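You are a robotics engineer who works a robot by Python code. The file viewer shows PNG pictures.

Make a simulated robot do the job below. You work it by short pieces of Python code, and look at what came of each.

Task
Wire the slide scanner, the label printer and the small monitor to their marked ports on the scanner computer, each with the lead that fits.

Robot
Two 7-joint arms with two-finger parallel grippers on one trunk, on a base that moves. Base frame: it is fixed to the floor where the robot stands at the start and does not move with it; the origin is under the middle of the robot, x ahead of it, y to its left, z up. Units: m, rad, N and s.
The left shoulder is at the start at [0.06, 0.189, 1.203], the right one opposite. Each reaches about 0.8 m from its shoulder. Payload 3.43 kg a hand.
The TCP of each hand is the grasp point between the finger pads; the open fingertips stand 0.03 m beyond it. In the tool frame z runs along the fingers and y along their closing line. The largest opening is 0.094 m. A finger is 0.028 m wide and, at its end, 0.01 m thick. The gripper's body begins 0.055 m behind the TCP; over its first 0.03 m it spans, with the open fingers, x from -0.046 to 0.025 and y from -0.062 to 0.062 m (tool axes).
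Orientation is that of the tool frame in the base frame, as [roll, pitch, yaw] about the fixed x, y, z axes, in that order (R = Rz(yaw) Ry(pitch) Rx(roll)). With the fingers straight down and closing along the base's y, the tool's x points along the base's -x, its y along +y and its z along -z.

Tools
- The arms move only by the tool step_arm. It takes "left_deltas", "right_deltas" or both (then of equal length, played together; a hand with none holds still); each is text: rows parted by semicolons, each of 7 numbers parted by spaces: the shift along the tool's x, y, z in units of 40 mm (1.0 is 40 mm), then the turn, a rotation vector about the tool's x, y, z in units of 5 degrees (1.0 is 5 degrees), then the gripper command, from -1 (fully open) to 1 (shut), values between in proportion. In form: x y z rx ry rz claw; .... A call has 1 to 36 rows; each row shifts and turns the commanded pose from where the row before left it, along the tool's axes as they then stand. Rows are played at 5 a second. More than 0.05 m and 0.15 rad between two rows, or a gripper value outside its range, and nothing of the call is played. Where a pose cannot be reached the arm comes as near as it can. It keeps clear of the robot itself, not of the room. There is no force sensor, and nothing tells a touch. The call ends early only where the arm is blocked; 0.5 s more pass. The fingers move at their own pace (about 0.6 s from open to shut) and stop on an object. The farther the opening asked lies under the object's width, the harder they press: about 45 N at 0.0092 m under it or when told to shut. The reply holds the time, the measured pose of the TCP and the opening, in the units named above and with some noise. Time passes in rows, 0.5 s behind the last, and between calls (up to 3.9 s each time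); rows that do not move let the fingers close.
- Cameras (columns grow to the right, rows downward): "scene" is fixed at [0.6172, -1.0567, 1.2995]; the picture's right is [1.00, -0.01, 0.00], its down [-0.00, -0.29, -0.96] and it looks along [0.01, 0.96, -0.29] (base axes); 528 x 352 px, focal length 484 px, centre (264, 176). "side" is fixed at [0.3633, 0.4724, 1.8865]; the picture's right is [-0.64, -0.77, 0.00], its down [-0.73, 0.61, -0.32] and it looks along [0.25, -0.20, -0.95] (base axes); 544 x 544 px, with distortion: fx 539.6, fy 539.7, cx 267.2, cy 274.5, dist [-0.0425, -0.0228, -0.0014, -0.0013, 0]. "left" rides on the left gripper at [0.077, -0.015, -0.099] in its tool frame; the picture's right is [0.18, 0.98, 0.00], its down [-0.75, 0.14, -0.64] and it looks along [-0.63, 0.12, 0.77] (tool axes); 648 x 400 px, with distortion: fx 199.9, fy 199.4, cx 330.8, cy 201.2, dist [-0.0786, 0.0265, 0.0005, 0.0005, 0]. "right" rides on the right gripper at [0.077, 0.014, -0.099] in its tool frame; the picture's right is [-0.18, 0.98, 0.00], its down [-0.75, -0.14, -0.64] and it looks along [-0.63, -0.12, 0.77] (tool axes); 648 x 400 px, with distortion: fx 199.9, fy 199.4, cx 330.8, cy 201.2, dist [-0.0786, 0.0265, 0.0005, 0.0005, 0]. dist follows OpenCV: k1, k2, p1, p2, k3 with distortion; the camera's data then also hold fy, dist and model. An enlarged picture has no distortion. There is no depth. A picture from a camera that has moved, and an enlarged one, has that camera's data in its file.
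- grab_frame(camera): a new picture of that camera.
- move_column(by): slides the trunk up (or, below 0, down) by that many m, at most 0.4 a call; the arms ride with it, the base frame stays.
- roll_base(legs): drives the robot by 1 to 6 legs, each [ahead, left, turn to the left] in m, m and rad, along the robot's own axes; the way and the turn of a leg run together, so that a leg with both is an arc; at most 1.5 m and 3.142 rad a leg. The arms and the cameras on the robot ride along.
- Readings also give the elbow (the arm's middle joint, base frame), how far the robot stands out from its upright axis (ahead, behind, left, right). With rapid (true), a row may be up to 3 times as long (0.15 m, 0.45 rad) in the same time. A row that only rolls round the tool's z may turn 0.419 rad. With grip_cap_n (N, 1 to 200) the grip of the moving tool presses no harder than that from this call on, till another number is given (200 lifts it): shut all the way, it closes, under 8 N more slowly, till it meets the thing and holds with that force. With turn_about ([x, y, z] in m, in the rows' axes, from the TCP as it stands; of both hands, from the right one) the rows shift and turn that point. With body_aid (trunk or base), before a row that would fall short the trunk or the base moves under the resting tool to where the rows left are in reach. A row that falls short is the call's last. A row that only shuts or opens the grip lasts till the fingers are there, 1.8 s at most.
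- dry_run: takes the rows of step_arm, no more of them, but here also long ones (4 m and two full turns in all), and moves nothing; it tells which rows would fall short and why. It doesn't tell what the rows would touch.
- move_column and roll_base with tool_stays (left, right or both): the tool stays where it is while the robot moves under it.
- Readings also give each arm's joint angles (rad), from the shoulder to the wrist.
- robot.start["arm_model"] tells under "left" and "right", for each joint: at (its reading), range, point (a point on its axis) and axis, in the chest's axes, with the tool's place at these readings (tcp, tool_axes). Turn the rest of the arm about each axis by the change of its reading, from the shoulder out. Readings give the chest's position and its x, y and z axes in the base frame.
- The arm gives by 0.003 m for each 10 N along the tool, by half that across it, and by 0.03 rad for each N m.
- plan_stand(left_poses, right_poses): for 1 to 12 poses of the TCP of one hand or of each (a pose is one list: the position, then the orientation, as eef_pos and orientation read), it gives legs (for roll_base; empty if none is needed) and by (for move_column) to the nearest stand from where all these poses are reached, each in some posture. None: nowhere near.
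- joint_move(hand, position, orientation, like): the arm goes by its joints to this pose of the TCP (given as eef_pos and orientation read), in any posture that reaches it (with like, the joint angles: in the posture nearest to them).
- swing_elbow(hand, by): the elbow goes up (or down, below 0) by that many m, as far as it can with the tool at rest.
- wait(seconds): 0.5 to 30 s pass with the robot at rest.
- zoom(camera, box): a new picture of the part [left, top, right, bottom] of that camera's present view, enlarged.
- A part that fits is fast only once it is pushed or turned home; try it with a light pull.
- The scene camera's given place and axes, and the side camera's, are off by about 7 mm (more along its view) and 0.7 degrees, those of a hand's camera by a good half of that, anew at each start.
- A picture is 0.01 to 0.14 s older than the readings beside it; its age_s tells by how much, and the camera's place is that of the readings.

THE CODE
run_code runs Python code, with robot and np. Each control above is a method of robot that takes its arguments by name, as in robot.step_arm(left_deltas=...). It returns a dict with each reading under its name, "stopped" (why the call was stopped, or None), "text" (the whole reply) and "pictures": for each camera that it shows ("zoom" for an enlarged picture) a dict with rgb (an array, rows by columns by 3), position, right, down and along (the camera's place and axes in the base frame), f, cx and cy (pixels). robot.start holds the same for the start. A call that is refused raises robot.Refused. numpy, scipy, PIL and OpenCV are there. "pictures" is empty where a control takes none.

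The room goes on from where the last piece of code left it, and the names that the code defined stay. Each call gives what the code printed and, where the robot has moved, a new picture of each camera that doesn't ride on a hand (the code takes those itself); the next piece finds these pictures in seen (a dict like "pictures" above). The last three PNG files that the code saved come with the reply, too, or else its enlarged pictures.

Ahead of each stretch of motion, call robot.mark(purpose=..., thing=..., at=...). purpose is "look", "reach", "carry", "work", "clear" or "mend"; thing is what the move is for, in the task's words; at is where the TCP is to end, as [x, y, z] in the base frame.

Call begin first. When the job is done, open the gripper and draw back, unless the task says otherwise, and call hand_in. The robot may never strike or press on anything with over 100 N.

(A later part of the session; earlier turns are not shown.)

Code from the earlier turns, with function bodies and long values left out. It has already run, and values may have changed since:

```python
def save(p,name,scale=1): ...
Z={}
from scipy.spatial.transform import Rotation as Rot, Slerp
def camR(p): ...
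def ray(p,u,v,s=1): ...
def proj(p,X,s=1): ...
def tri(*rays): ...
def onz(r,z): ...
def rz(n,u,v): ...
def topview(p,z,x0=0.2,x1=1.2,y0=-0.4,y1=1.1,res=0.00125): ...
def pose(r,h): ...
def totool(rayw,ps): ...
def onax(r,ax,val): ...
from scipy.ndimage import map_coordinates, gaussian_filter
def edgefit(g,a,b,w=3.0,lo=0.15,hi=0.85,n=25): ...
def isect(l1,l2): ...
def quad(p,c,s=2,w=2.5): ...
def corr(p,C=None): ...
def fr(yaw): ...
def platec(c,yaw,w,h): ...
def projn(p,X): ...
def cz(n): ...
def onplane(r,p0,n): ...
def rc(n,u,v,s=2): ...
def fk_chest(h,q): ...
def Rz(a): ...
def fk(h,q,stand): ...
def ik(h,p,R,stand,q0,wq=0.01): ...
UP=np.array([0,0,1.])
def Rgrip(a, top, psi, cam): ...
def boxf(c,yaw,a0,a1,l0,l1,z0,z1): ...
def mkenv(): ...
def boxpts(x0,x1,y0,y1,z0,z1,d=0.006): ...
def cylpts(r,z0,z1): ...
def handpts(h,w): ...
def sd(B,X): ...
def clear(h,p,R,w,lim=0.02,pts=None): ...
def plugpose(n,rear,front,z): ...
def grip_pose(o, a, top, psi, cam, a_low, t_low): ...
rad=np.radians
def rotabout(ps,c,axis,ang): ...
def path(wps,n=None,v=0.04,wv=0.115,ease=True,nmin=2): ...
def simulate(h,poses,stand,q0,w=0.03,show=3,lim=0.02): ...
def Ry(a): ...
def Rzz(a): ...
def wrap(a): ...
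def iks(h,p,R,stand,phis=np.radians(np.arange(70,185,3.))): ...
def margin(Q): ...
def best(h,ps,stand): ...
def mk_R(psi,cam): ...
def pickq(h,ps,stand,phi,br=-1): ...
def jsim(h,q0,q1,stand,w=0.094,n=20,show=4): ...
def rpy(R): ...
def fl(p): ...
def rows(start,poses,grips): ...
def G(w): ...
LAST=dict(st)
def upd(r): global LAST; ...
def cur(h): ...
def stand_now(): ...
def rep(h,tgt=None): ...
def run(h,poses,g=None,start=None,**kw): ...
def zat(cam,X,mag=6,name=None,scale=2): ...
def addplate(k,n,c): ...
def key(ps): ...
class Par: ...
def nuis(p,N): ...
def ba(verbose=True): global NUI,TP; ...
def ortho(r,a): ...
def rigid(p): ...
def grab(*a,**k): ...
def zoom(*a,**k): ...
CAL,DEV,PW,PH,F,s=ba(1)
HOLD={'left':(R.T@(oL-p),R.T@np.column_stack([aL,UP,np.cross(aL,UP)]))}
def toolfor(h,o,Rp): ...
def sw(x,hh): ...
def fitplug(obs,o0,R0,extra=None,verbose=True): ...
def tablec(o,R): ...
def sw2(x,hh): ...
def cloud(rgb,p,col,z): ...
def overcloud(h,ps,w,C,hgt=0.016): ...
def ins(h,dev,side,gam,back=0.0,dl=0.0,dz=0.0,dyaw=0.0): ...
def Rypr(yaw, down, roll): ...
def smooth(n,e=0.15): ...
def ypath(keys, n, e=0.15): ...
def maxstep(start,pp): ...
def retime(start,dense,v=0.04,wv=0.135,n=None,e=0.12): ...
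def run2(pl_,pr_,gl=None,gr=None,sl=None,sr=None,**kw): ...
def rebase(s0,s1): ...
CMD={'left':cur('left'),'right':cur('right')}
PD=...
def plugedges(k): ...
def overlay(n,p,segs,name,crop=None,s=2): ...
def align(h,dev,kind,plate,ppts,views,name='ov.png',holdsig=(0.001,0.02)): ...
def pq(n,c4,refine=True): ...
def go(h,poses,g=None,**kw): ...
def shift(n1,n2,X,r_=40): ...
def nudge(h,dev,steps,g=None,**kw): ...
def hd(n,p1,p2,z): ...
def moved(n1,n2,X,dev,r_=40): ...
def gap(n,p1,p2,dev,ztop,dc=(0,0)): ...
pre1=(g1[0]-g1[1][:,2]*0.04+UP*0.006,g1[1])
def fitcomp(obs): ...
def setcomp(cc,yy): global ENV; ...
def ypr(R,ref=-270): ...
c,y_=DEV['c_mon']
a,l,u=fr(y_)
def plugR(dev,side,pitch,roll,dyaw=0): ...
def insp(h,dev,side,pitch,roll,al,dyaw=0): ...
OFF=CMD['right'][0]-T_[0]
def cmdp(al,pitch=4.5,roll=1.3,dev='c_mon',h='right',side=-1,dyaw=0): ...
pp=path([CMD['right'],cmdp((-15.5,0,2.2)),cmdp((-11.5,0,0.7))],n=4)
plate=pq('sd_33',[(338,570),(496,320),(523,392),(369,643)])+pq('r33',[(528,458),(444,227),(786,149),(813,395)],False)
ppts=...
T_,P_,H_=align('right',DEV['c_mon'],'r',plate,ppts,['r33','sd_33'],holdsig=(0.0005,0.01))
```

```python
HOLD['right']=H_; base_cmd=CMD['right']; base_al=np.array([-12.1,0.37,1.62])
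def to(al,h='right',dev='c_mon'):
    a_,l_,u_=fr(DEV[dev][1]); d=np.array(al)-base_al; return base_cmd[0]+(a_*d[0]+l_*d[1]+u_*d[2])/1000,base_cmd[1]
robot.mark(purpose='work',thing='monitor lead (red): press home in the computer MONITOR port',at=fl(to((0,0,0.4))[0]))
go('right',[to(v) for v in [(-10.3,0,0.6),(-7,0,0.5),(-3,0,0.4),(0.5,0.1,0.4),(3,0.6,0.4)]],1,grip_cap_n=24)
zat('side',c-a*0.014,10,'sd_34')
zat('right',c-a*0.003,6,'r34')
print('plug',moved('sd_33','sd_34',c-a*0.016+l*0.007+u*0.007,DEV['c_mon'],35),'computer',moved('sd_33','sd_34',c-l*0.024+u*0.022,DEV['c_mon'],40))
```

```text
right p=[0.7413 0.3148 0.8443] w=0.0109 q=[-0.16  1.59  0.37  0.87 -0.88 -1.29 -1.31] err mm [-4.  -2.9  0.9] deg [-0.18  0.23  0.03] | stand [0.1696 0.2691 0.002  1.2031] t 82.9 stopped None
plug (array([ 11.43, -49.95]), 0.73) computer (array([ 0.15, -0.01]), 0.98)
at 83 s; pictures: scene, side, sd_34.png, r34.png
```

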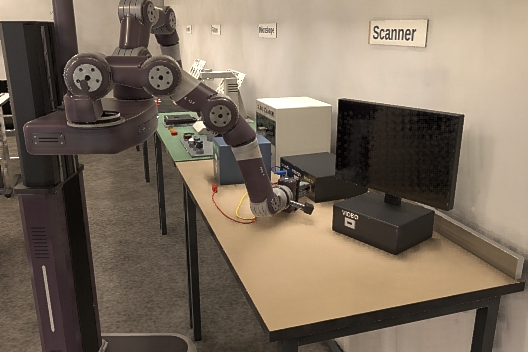

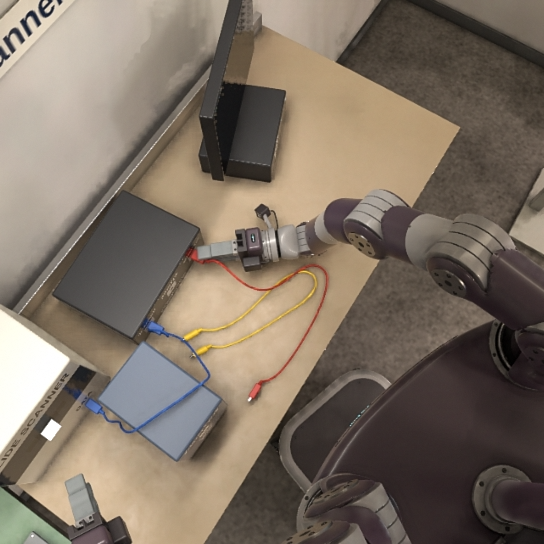

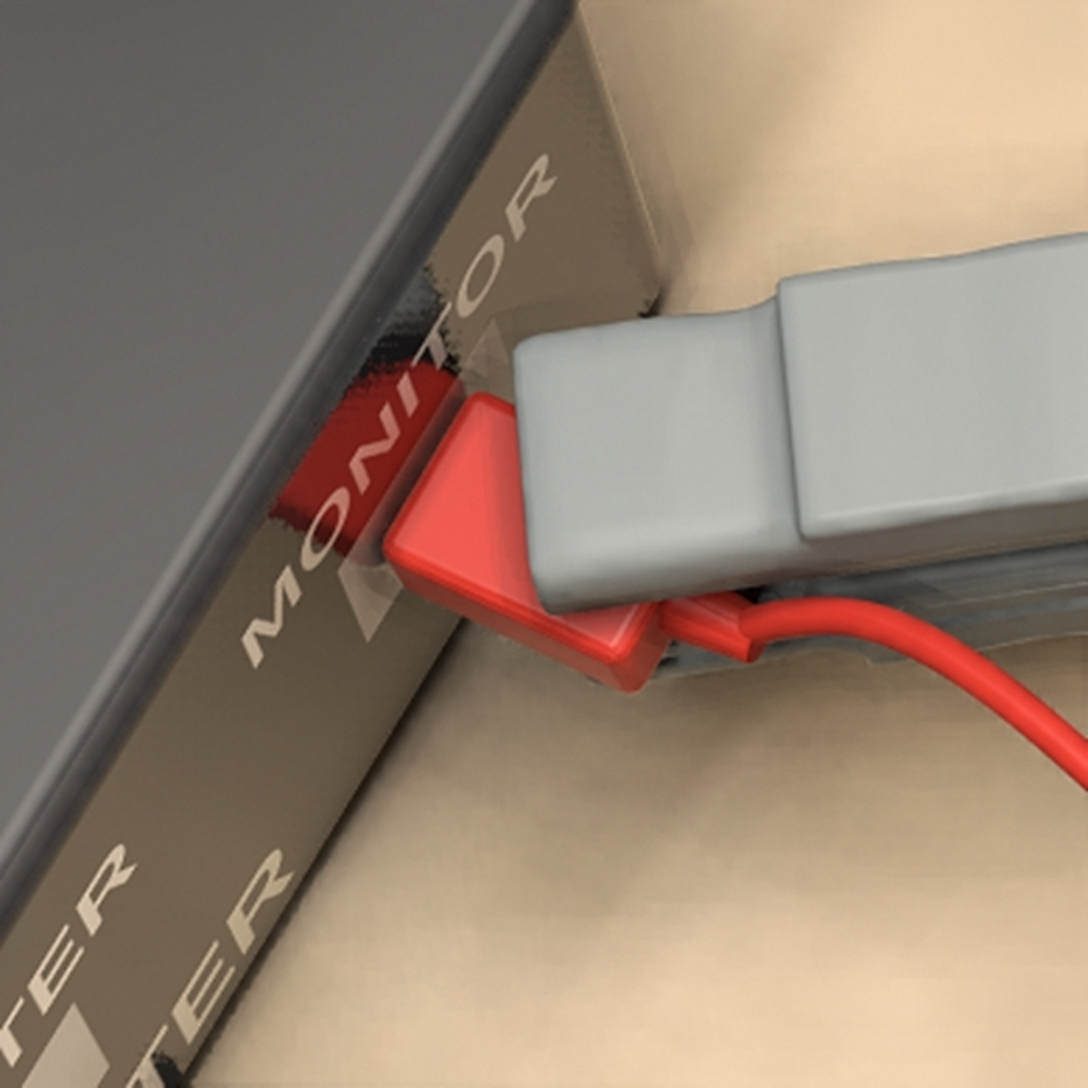

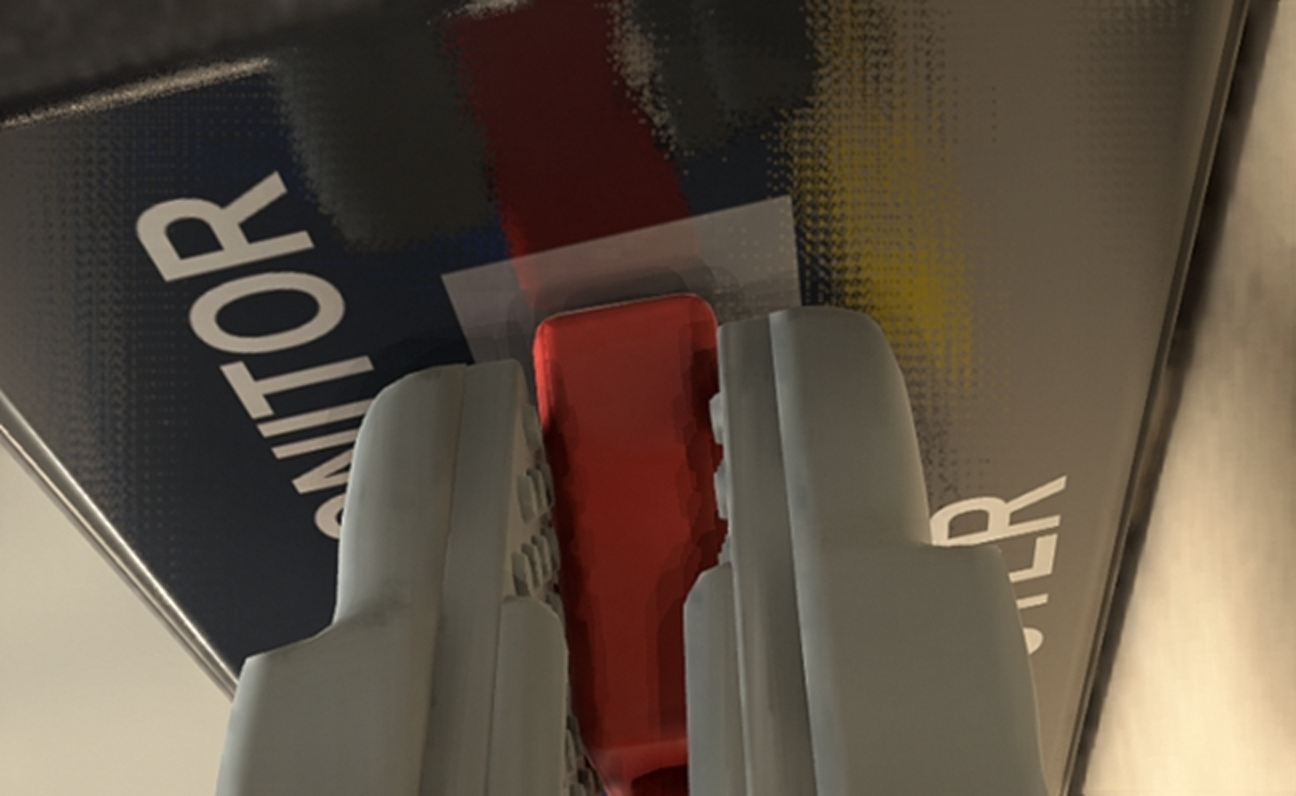

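```python
def gap2(n,p1,p2,dev,ztop,col):
    c_,y_=dev; a_,l_,_=fr(y_); im=Z[n]['rgb'].astype(float)
    ch={'r':im[...,0]-im[...,1],'b':im[...,2]-im[...,0],'y':im[...,0]-im[...,2]}[col]
    m_,d_=edgefit(gaussian_filter(ch,0.6),np.array(p1)/2,np.array(p2)/2,3.0,0.15,0.85)
    return [round(float((onz(rc(n,*((m_+d_*s_)*2)),ztop)-c_)@a_*1000),2) for s_ in(-20,20)]
print('red now',gap2('sd_34',(384,543),(470,398),DEV['c_mon'],0.8404+0.0055,'r'))
print('red before',gap2('sd_33',(474,588),(561,441),DEV['c_mon'],0.8404+0.0055+0.0016,'r'))
print('blue seated',gap2('pl2',(365,540),(440,422),DEV['c_scn'],0.8404+0.0045,'b'))
print(np.array([a,l,u])@(CMD['right'][0]-cur('right')[0])*1000)
```

```text
red now [-0.48, -0.3]
red before [-11.84, -11.67]
blue seated [-0.5, -0.39]
[ 4.7907  1.174  -0.8556]
at 83 s; pictures: none, as the robot has not moved
```

```python
go('right',[to(v) for v in [(4.3,0.9,0.4),(4.3,0.9,0.4),(1.5,0.4,0.4),(-1.5,-0.1,0.4),(-2.8,-0.3,0.4)]],1)
zat('side',c-a*0.014,10,'sd_35')
print('red now',gap2('sd_35',(384,543),(470,398),DEV['c_mon'],0.8404+0.0055,'r'))
print('computer',moved('sd_33','sd_35',c-l*0.024+u*0.022,DEV['c_mon'],40))
print(np.array([a,l,u])@(CMD['right'][0]-cur('right')[0])*1000)
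```

```text
right p=[0.7414 0.3148 0.8442] w=0.0109 q=[-0.16  1.58  0.38  0.88 -0.88 -1.3  -1.32] err mm [1.1 0.1 0.8] deg [-0.4   0.1   0.03] | stand [0.1698 0.2692 0.002  1.2036] t 84.1 stopped None
red now [-0.33, -0.15]
computer (array([ 0.2 , -0.04]), 0.98)
[-1.1021  0.3115 -0.7556]
at 84 s; pictures: scene, side, sd_35.png
```

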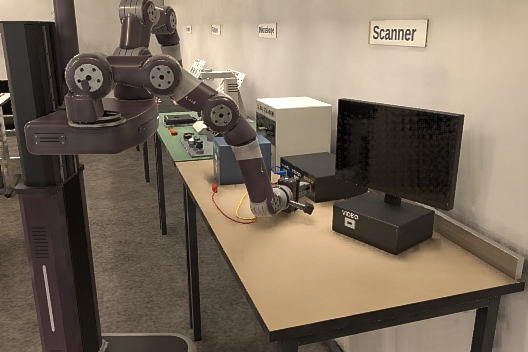

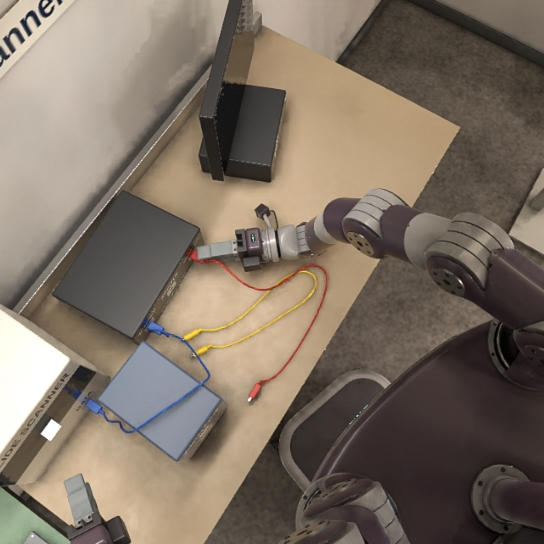

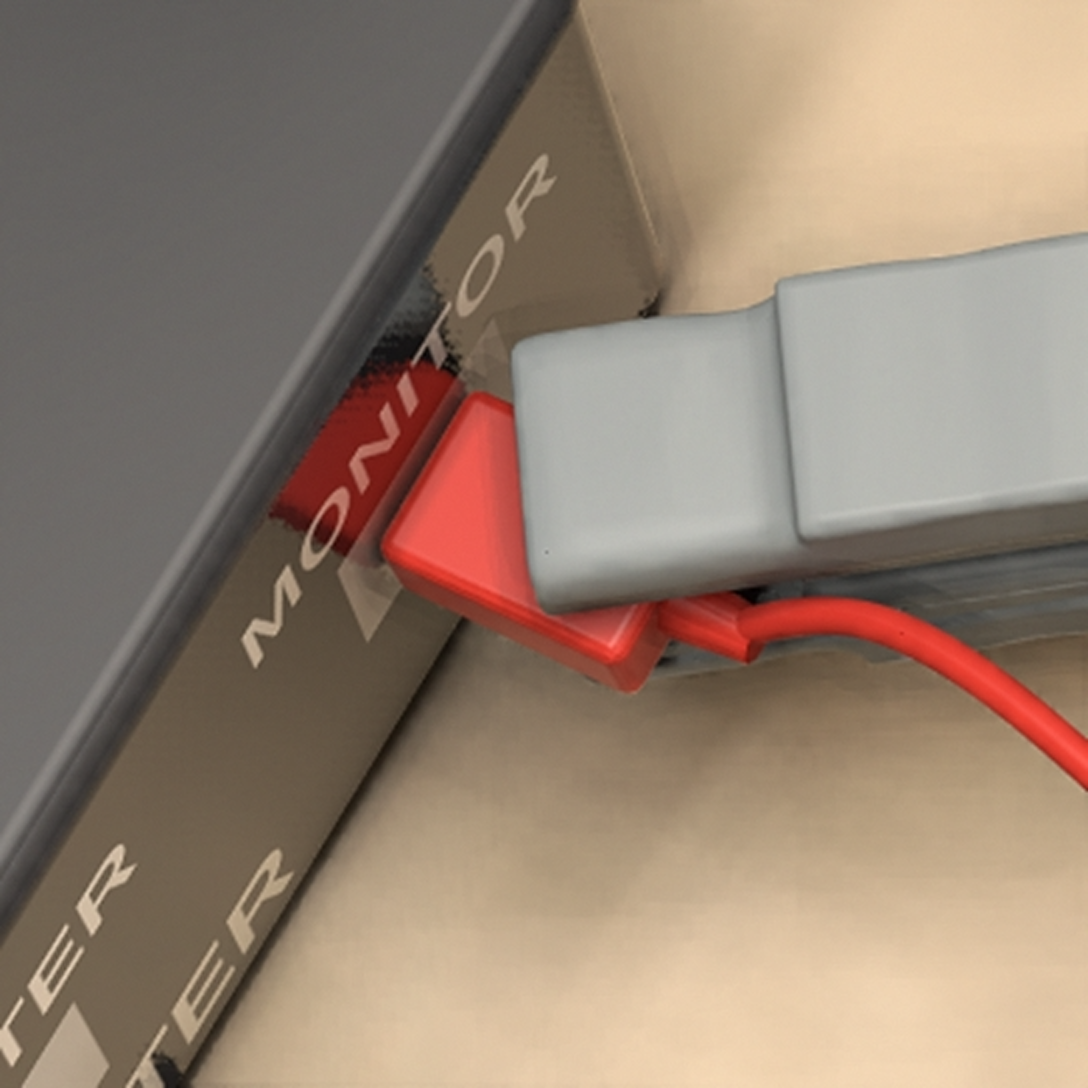

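```python
zat('side',np.array([0.49,0.43,0.81]),8,'sd_red3')
print(moved('sd_red2','sd_red3',np.array([0.472,0.425,0.82]),DEV['c_mon'],60))
o2=np.array([0.4675,0.4389,0.810]); yw2=rad(107.8); a2=fr(yw2)[0]
g2=grip_pose(o2,a2,UP,rad(35),1,-0.0208,-0.0075)
pre2=(g2[0]-g2[1][:,2]*0.04+UP*0.006,g2[1])
pn=to((-0.7,0,0.4))[0]; Rn=CMD['right'][1]; Yn=ypr(Rn); zh=fr(rad(Yn[0]))[0]; print(Yn)
kA=[(0,pn,*Yn),(0.1,pn-zh*0.018+UP*0.004,Yn[0],8,Yn[2]),(0.22,pn-zh*0.046+UP*0.018,Yn[0]+2,14,-272),(0.42,np.array([0.665,0.285,0.905]),70,24,-295),
    (0.78,np.array([0.535,0.35,0.895]),98,34,-345),(1,pre2[0],107.8,35,-360)]
ppA=retime((pn,Rn),ypath(kA,300,1e-3),v=0.03,wv=0.13); print(len(ppA),maxstep((pn,Rn),ppA))
simulate('right',ppA+path([pre2,g2],n=3),stand_now(),LAST['right_joint angles'],w=0.026,show=2)
test=[(pn,Rn)]+ppA+path([pre2,g2],n=3)
print(robot.dry_run(right_deltas=rows(CMD['right'],test,[1]*len(test)))['text'])
print([np.round((ps[0]-pn)@np.array([zh,np.cross(UP,zh),UP]).T*1000,1) for ps in ppA[:7]])
```

```text
(array([ 0.01, -0.01]), 0.99)
(np.float64(57.18651684616309), np.float64(4.375805857323272), np.float64(-268.71753960237027))
21 (np.float64(0.024936783194491125), 0.12662305084038764)
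0 [0.738 0.31  0.844] [-0.14  1.56  0.4   0.91 -0.9  -1.29 -1.33] err 0.000 0.000 jump 0.03
2 [0.717 0.277 0.861] [-0.06  1.33  0.49  1.13 -1.02 -1.22 -1.43] err 0.000 0.000 jump 0.13
4 [0.692 0.28  0.89 ] [-0.07  1.13  0.55  1.29 -1.12 -1.14 -1.63] err 0.000 0.000 jump 0.10
6 [0.668 0.284 0.905] [-0.07  1.02  0.59  1.37 -1.21 -1.09 -1.81] err 0.000 0.000 jump 0.09
8 [0.641 0.293 0.905] [-0.09  0.96  0.62  1.4  -1.29 -1.06 -2.01] err 0.000 0.000 jump 0.10
10 [0.614 0.306 0.903] [-0.13  0.92  0.66  1.42 -1.36 -1.03 -2.2 ] err 0.000 0.000 jump 0.09
12 [0.587 0.321 0.901] [-0.18  0.88  0.69  1.43 -1.41 -1.   -2.38] err 0.000 0.000 jump 0.09
14 [0.56  0.337 0.899] [-0.24  0.85  0.73  1.43 -1.46 -0.98 -2.57] err 0.000 0.000 jump 0.09
16 [0.531 0.352 0.894] [-0.3   0.83  0.77  1.42 -1.5  -0.96 -2.75] err 0.000 0.000 jump 0.09
18 [0.502 0.366 0.876] [-0.37  0.86  0.8   1.37 -1.54 -0.95 -2.94] err 0.000 0.000 jump 0.09
20 [0.489 0.372 0.86 ] [-0.4   0.88  0.88  1.27 -1.56 -0.95 -3.  ] err 0.000 0.000 jump 0.07
22 [0.482 0.394 0.84 ] [-0.47  0.95  0.88  1.2  -1.49 -0.95 -3.  ] err 0.000 0.000 jump 0.05
23 [0.479 0.403 0.831] [-0.5   0.99  0.87  1.17 -1.47 -0.94 -3.  ] err 0.000 0.000 jump 0.04
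closest {'fing-table': (2.5, 23), 'fing-computer': (7.5, 0), 'body-table': (3.8, 0), 'wrist-table': (18.0, 0), 'cam-table': (17.9, 0), 'wj-table': (13.2, 0), 'arm-table': (15.1, 0)}
every row is in reach
[array([-7.2, -0. ,  1. ]), array([-23.9,  -0.6,   5.9]), array([-45.8,  -0.3,  17.7]), array([-52.3,  11.8,  32.9]), array([-57.3,  22.8,  46.1]), array([-62. ,  33.9,  56.1]), array([-66.6,  45.5,  61.3])]
at 84 s; pictures: scene, side, sd_red3.png
```

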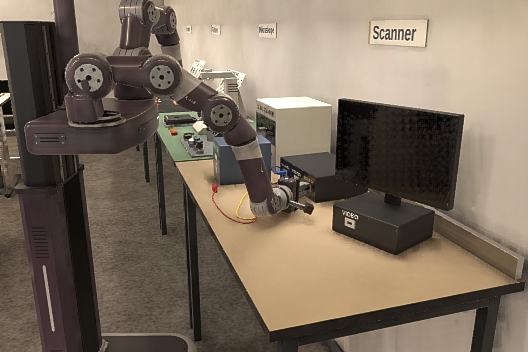

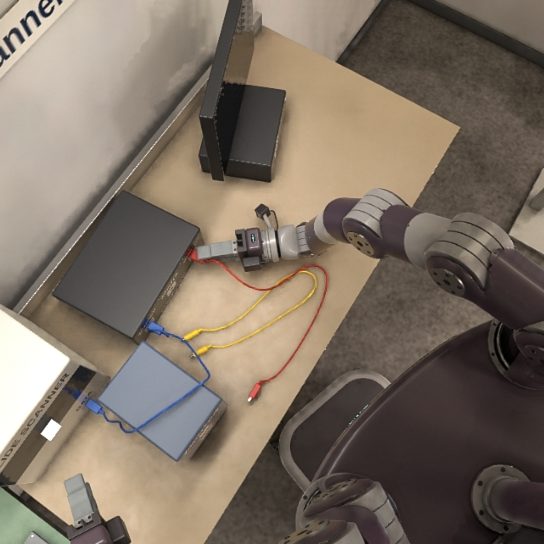

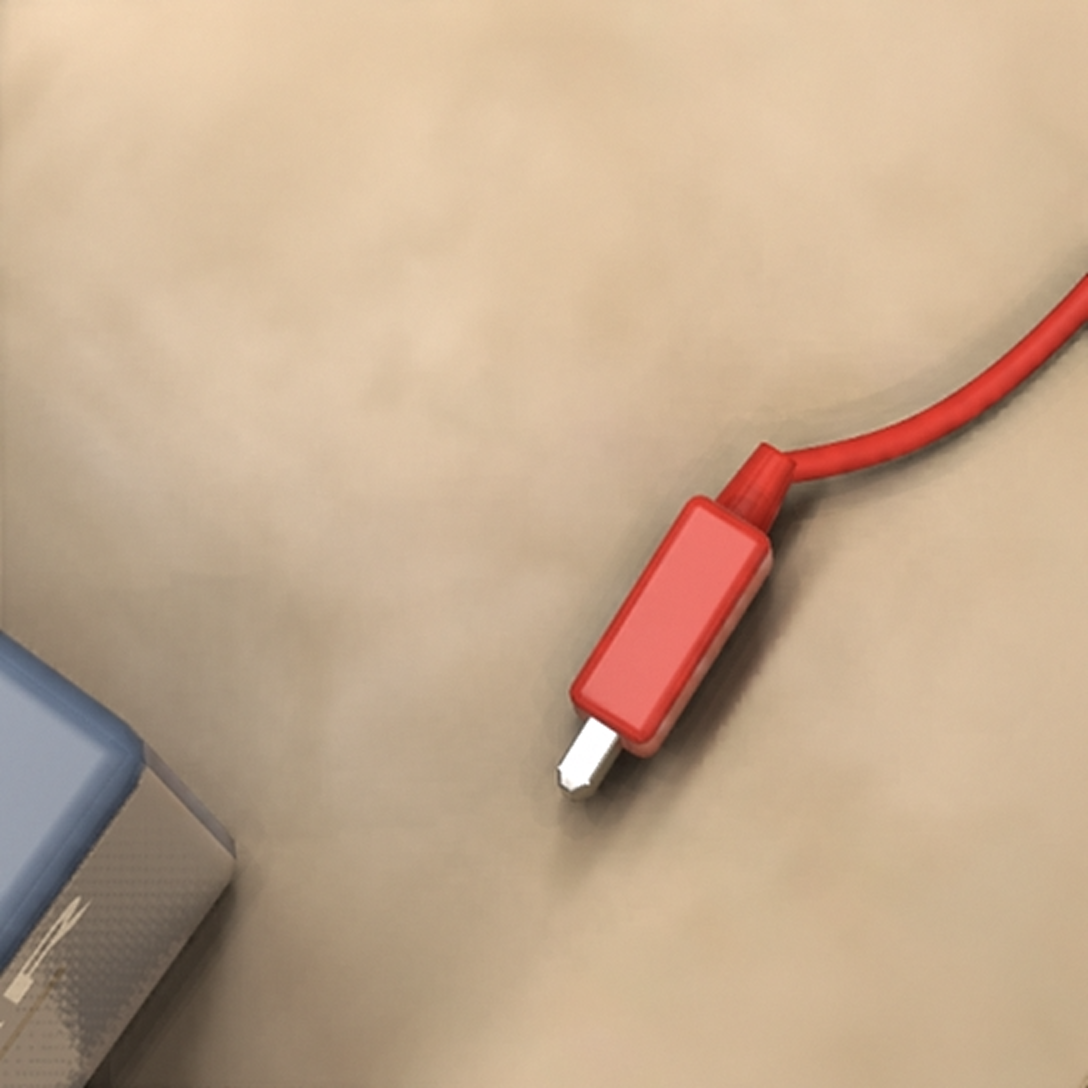

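```python
kA=[(0,pn,*Yn),(0.3,pn-zh*0.018+UP*0.004,Yn[0],8,Yn[2]),(0.65,pn-zh*0.044+UP*0.018,Yn[0]+1,14,-271),(1,pn-zh*0.058+UP*0.045+np.cross(UP,zh)*0.004,Yn[0]+4,20,-278)]
ppA=retime((pn,Rn),ypath(kA,200,1e-3),n=5,e=0.15); print(maxstep((pn,Rn),ppA))
robot.mark(purpose='clear',thing='monitor lead (red), computer end',at=fl(ppA[-1][0]))
go('right',[(pn,Rn),(pn,Rn)]+ppA,[1]+[G(0.026)]*6)
kB=[(0,CMD['right'][0],*ypr(CMD['right'][1])),(0.25,np.array([0.655,0.29,0.905]),72,25,-300),(0.72,np.array([0.535,0.35,0.895]),98,34,-345),(1,pre2[0],107.8,35,-360)]
ppB=retime(CMD['right'],ypath(kB,200,1e-3),v=0.035,wv=0.135); print(len(ppB),maxstep(CMD['right'],ppB))
robot.mark(purpose='reach',thing='monitor lead (red), second plug',at=fl(g2[0]))
go('right',ppB,G(0.026))
zat('side',c-a*0.014,10,'sd_36')
print('red now',gap2('sd_36',(384,543),(470,398),DEV['c_mon'],0.8404+0.0055,'r'))
zat('right',o2-a2*0.015,4,'r36')
p=grab('right','r36w'); save(p,'r36w.png',2)
```

```text
(np.float64(0.02314415211313104), 0.08429403758925998)
right p=[0.7075 0.2682 0.8869] w=0.0259 q=[-0.05  1.15  0.54  1.26 -1.09 -1.13 -1.53] err mm [ 0.2 -1.  -1.5] deg [ 0.16 -0.2   0.02] | stand [0.1697 0.2691 0.002  1.2035] t 86.1 stopped None
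17 (np.float64(0.020707075548734008), 0.1315888078655041)
right p=[0.4895 0.3705 0.8568] w=0.0259 q=[-0.4   0.88  0.87  1.29 -1.55 -0.96 -3.02] err mm [ 0.6 -1.6 -3.3] deg [ 0.39 -0.07 -0.06] | stand [0.1697 0.2691 0.002  1.1988] t 90.6 stopped None
red now [-0.51, -0.35]
at 91 s; pictures: scene, side, sd_36.png, r36.png, r36w.png
```

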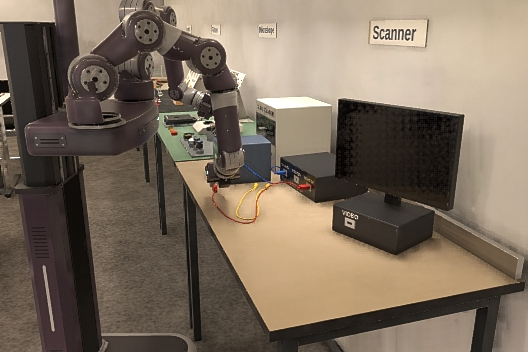

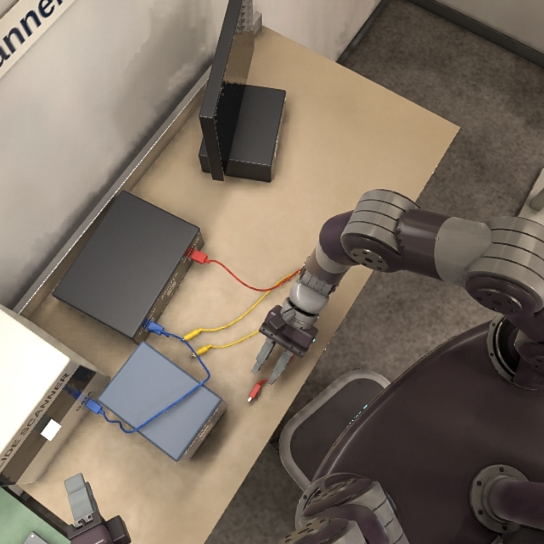

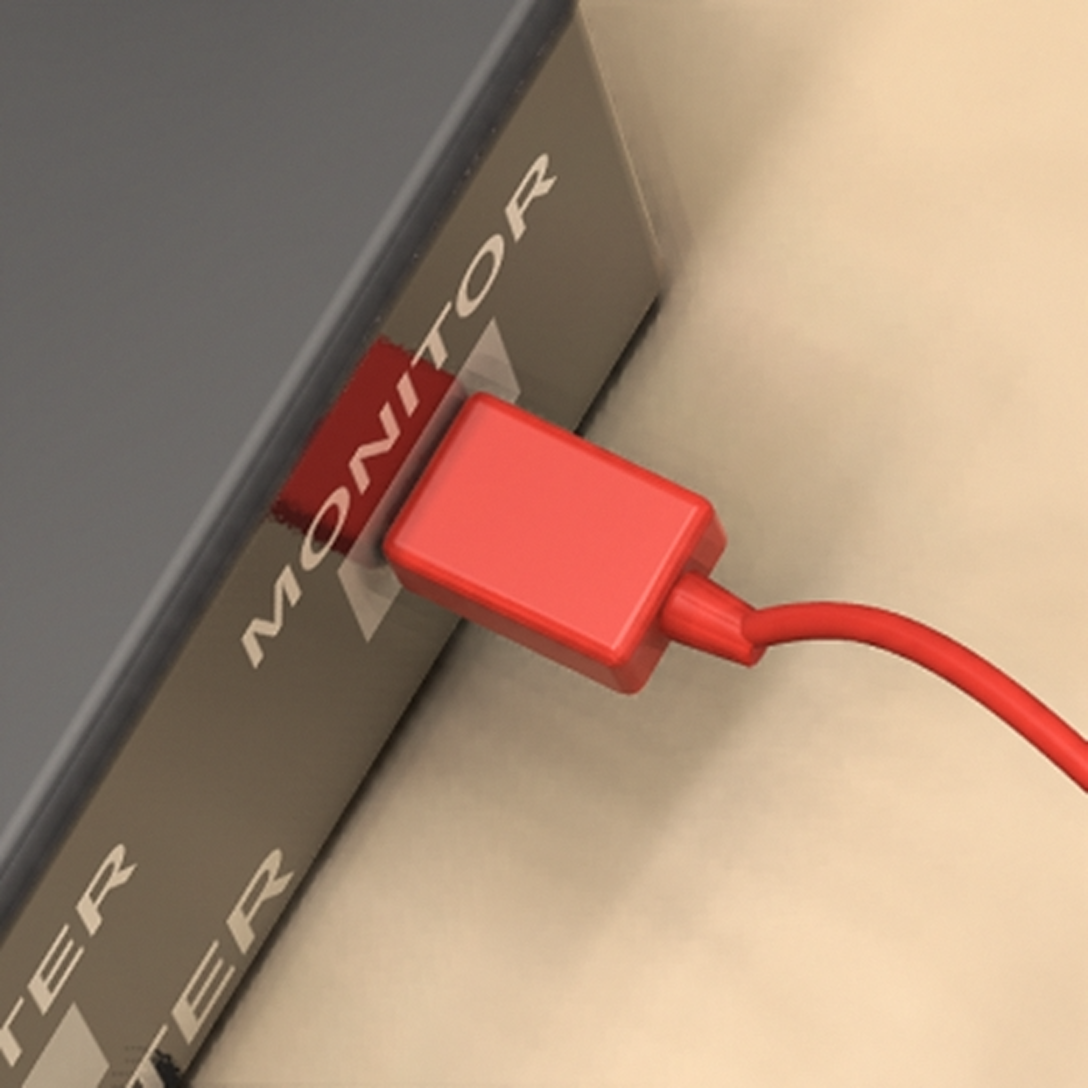

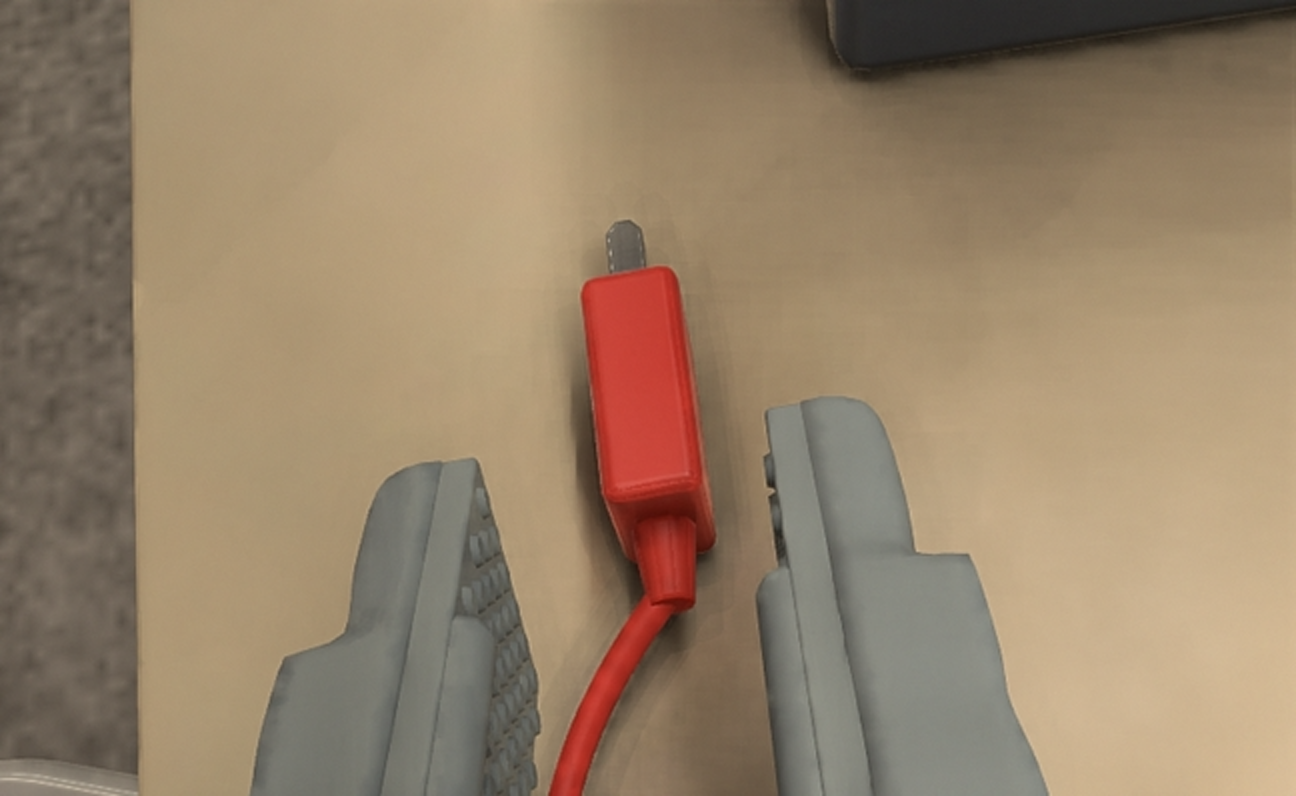

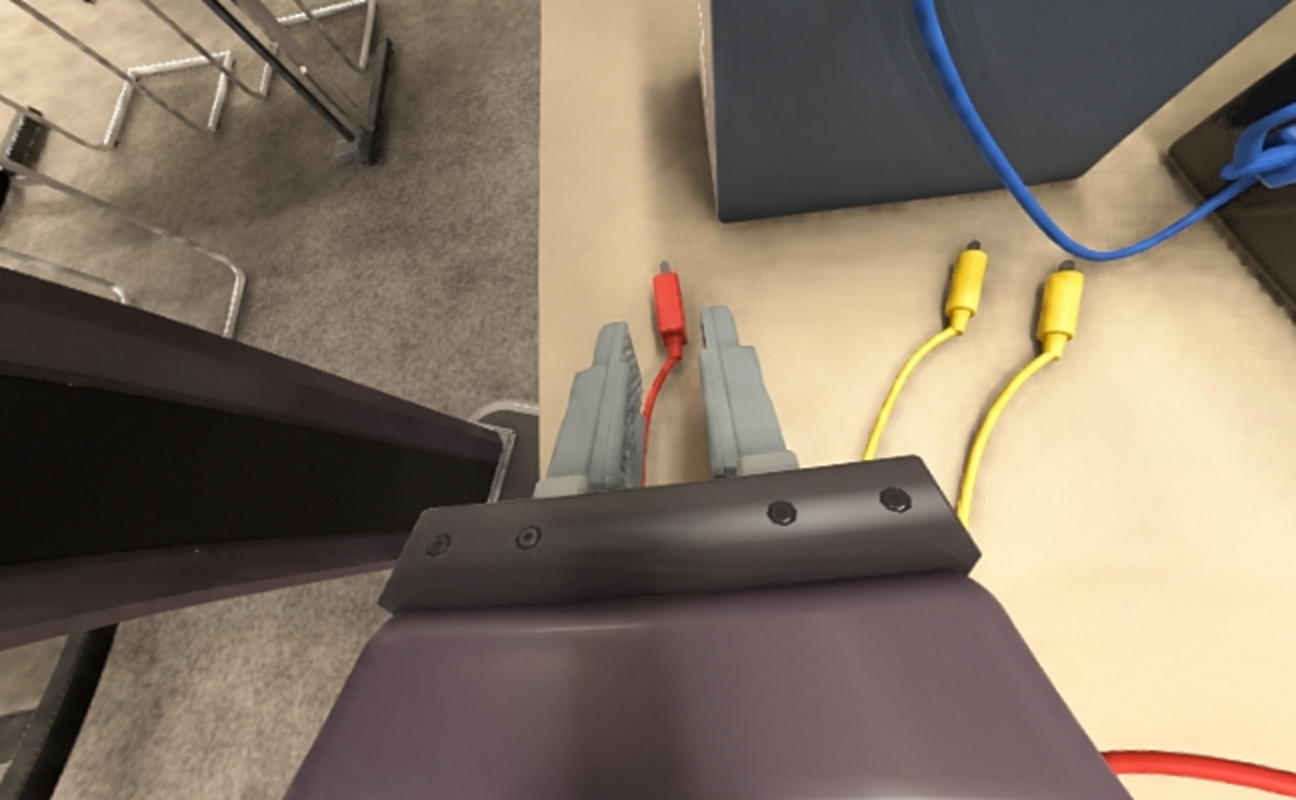

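```python
print(plugpose('r36',(653,492),(630,272),0.8197))
# the same points in camera-relative terms for the earlier, good grasp
for n,(re,fr_) in (('r30z',((642,475),(620,256))),('r36',((653,492),(630,272)))):
    q=cz(n); R_=camR(q); print(n,[np.round(R_@rc(n,*uv)[1],4) for uv in (re,fr_)], q['position'])
# height from printer corner + side cam
zat('side',np.array([0.48,0.41,0.83]),8,'sd_37')
p,R=cur('right')
for nm,ps in (('read',(p,R)),('cmd',CMD['right'])):
    print(nm,[np.round(proj(cz('sd_37'),ps[0]+ps[1]@np.array([0.014,s*0.0135,0.03]),2)) for s in (1,-1)])
print([np.round(proj(cz('sd_30'),pre1[0]+pre1[1]@np.array([0.014,s*0.0135,0.03]),2)) for s in (1,-1)])
test=path([CMD['right'],g2],n=4); print(robot.dry_run(right_deltas=rows(CMD['right'],test,[1]*len(test)))['text'])
```

```text
(array([0.4687, 0.4374, 0.8197]), np.float64(1.8684458747720674), np.float64(0.02900226633041676))
r30z [array([ 0.0226, -0.1805,  0.9833]), array([ 0.0083, -0.3098,  0.9508])] [0.551  0.3532 0.9831]
r36 [array([ 0.0247, -0.1798,  0.9834]), array([ 0.0096, -0.3097,  0.9508])] [0.5127 0.3391 0.9816]
read [array([504., 420.]), array([693., 541.])]
cmd [array([496., 429.]), array([686., 550.])]
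[array([416., 364.]), array([557., 452.])]
every row is in reach
at 91 s; pictures: scene, side, sd_37.png
```

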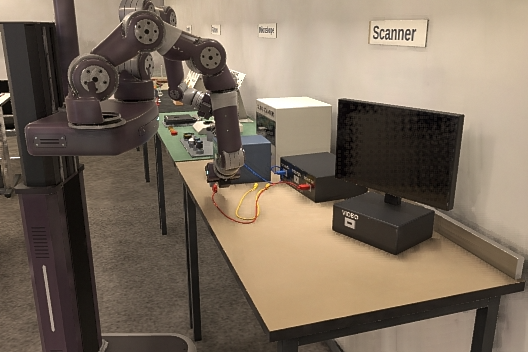

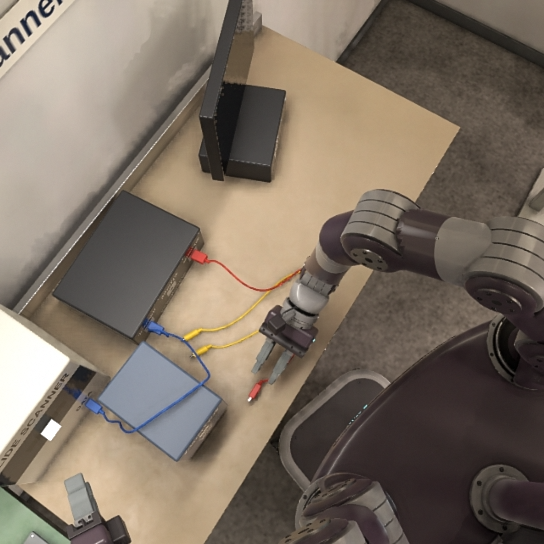

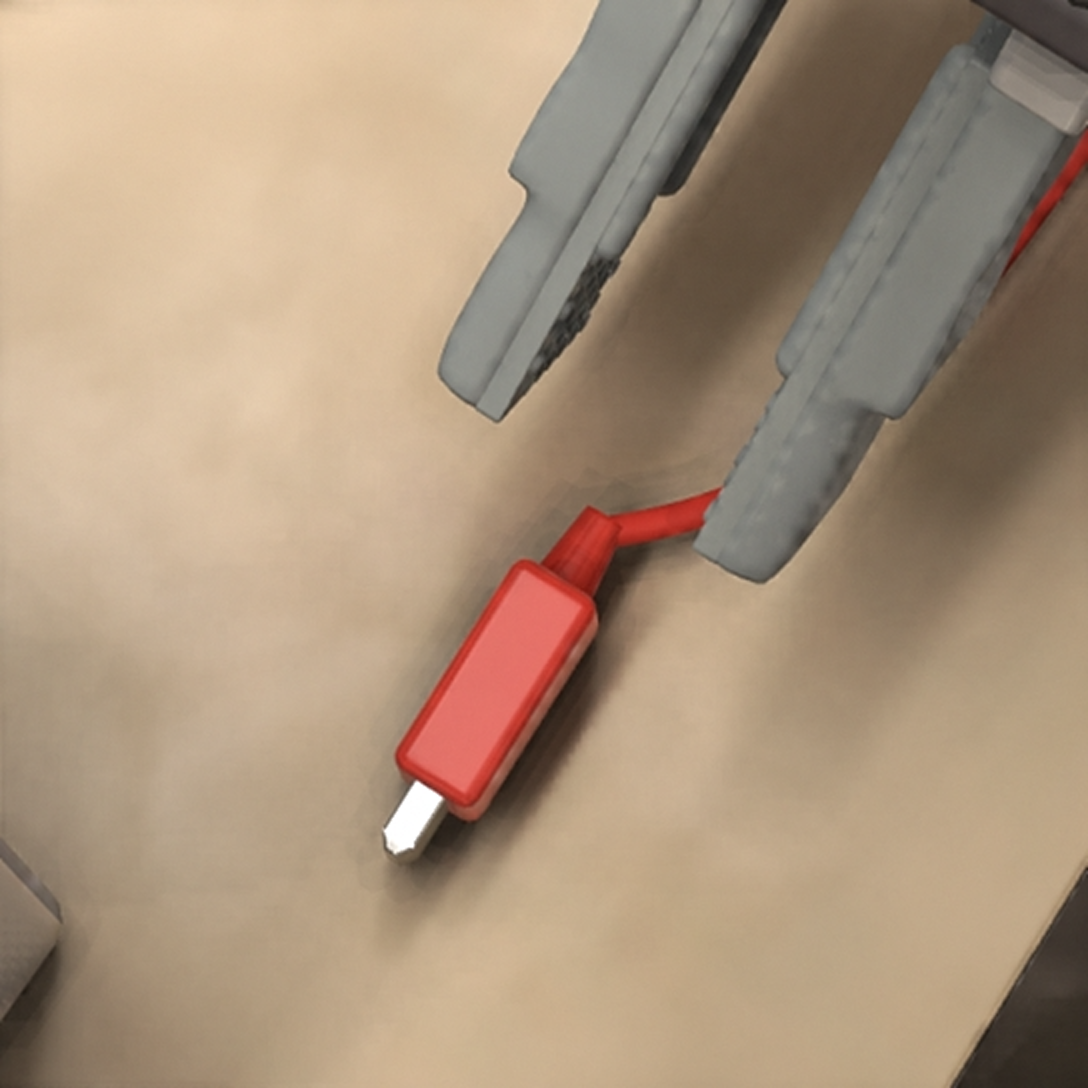

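```python
g2=(g2[0]+np.array([0.0001,0.0004,0.0006]),g2[1])
pp=path([CMD['right'],(g2[0]-g2[1][:,2]*0.014+UP*0.001,g2[1]),g2],n=5)
robot.mark(purpose='reach',thing='monitor lead (red), second plug',at=fl(g2[0]))
go('right',pp+[g2,g2],[G(0.026)]*6+[1],grip_cap_n=28)
zat('right',o2-a2*0.012,5,'r38')
zat('side',np.array([0.47,0.42,0.82]),8,'sd_38')
zat('scene',np.array([0.60,0.47,0.87]),5,'sc_38')
```

```text
right p=[0.4797 0.4045 0.8307] w=0.0109 q=[-0.5   0.98  0.86  1.19 -1.46 -0.95 -3.01] err mm [ 0.7  0.8 -1.1] deg [ 0.47  0.06 -0.15] | stand [0.1697 0.2691 0.002  1.1988] t 93.5 stopped None
at 93 s; pictures: scene, side, r38.png, sd_38.png, sc_38.png
```

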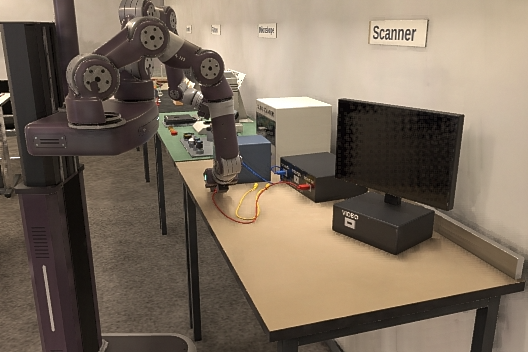

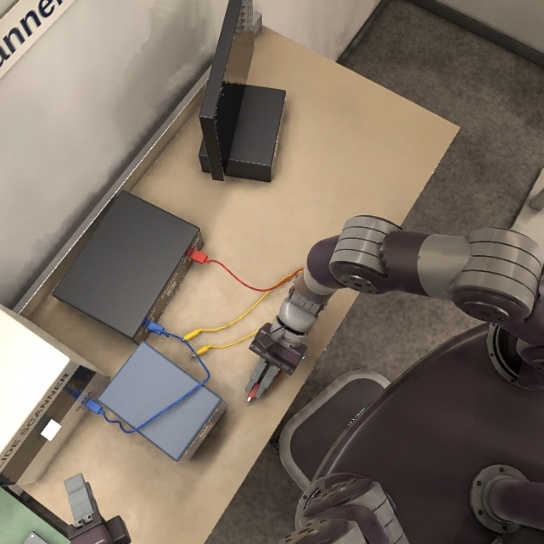

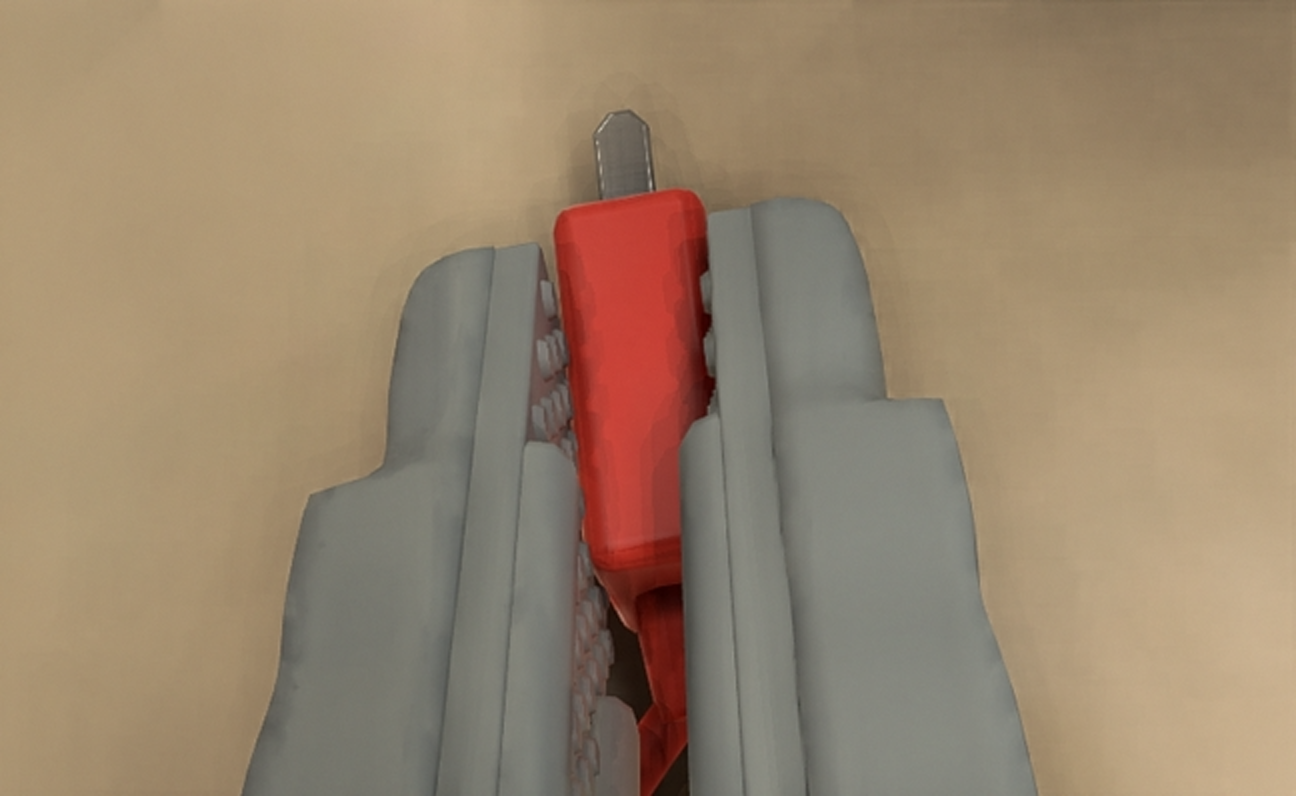

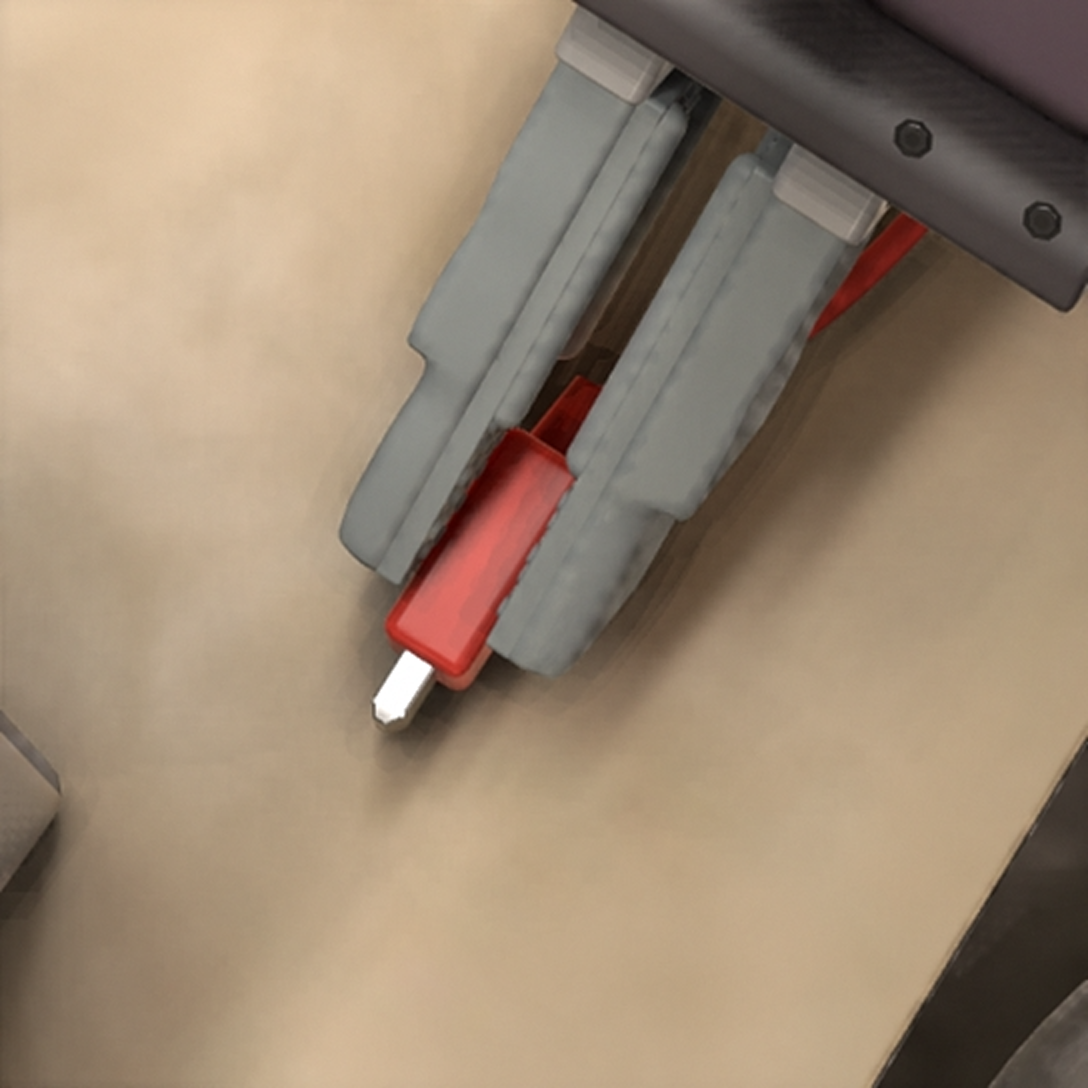

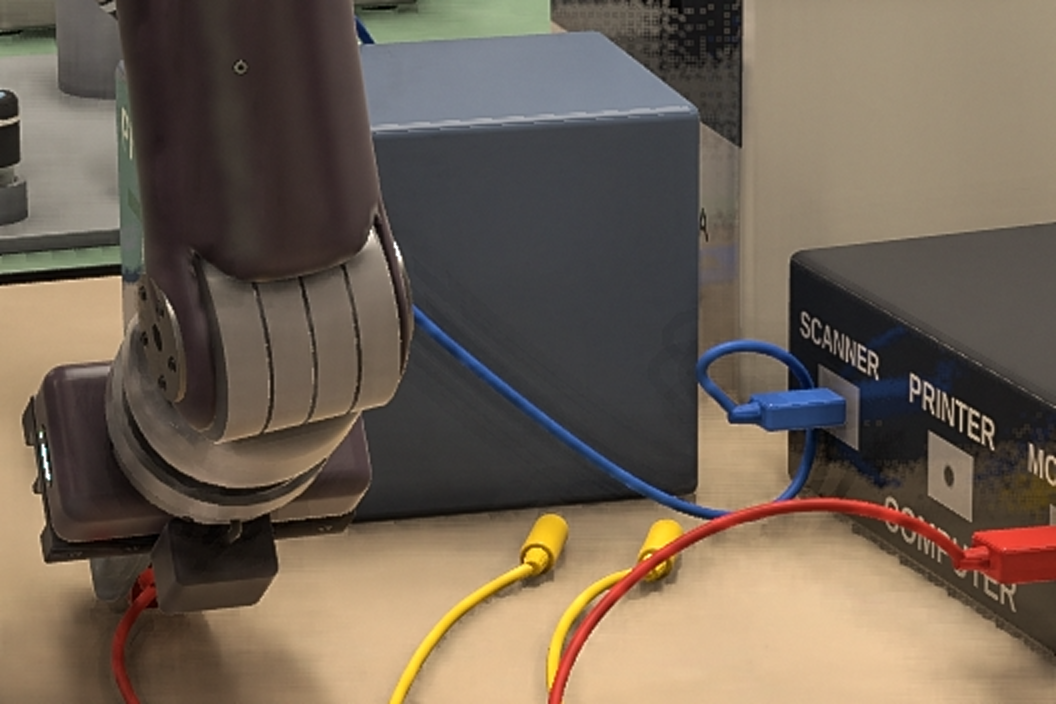

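```python
zat('side',np.array([0.622,0.458,0.806]),10,'sd_y')
save(Z['l_prn'],'l_prn.png',2); save(Z['sc_prn'],'sc_prn.png',2)
# blue cable in 3D: side rays against scene-picture mask
def mask(n,col):
    f=Z[n]['rgb'].astype(int); r_,g_,b_=f[...,0],f[...,1],f[...,2]
    return {'y':(r_>170)&(g_>140)&(b_<90),'r':(r_>130)&(r_-g_>70),'b':(b_-r_>55)&(b_>100)&(r_<90)}[col]
def lift3(n1,pix,n2,col,z0=0.8,z1=1.0):
    m=gaussian_filter(mask(n2,col).astype(float),1.2); out=[]
    for uv in pix:
        r_=rc(n1,*uv); zs=np.arange(z0,z1,0.0005); X=np.array([onz(r_,z) for z in zs]); U=np.array([proj(cz(n2),x) for x in X])
        v=map_coordinates(m,[U[:,1]-.5,U[:,0]-.5],order=1); out.append((X[v.argmax()],round(v.max(),2)))
    return out
for x in lift3('sd_yb',[(350,408),(410,445),(465,500),(510,560),(560,635),(600,695),(620,735),(600,775),(565,798)],'sc_38','b'): print(x)
```

```text
(array([0.6627, 0.4778, 0.8115]), np.float64(0.42))
(array([0.643 , 0.4718, 0.82  ]), np.float64(0.79))
(array([0.619 , 0.4698, 0.8365]), np.float64(0.82))
(array([0.596 , 0.4704, 0.8545]), np.float64(0.78))
(array([0.5694, 0.4722, 0.8765]), np.float64(0.87))
(array([0.5662, 0.4736, 0.8   ]), np.float64(0.0))
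(array([0.5551, 0.4759, 0.8   ]), np.float64(0.0))
(array([0.5505, 0.4859, 0.8   ]), np.float64(0.0))
(array([0.5516, 0.4962, 0.8   ]), np.float64(0.0))
at 93 s; pictures: sd_y.png, l_prn.png, sc_prn.png
```

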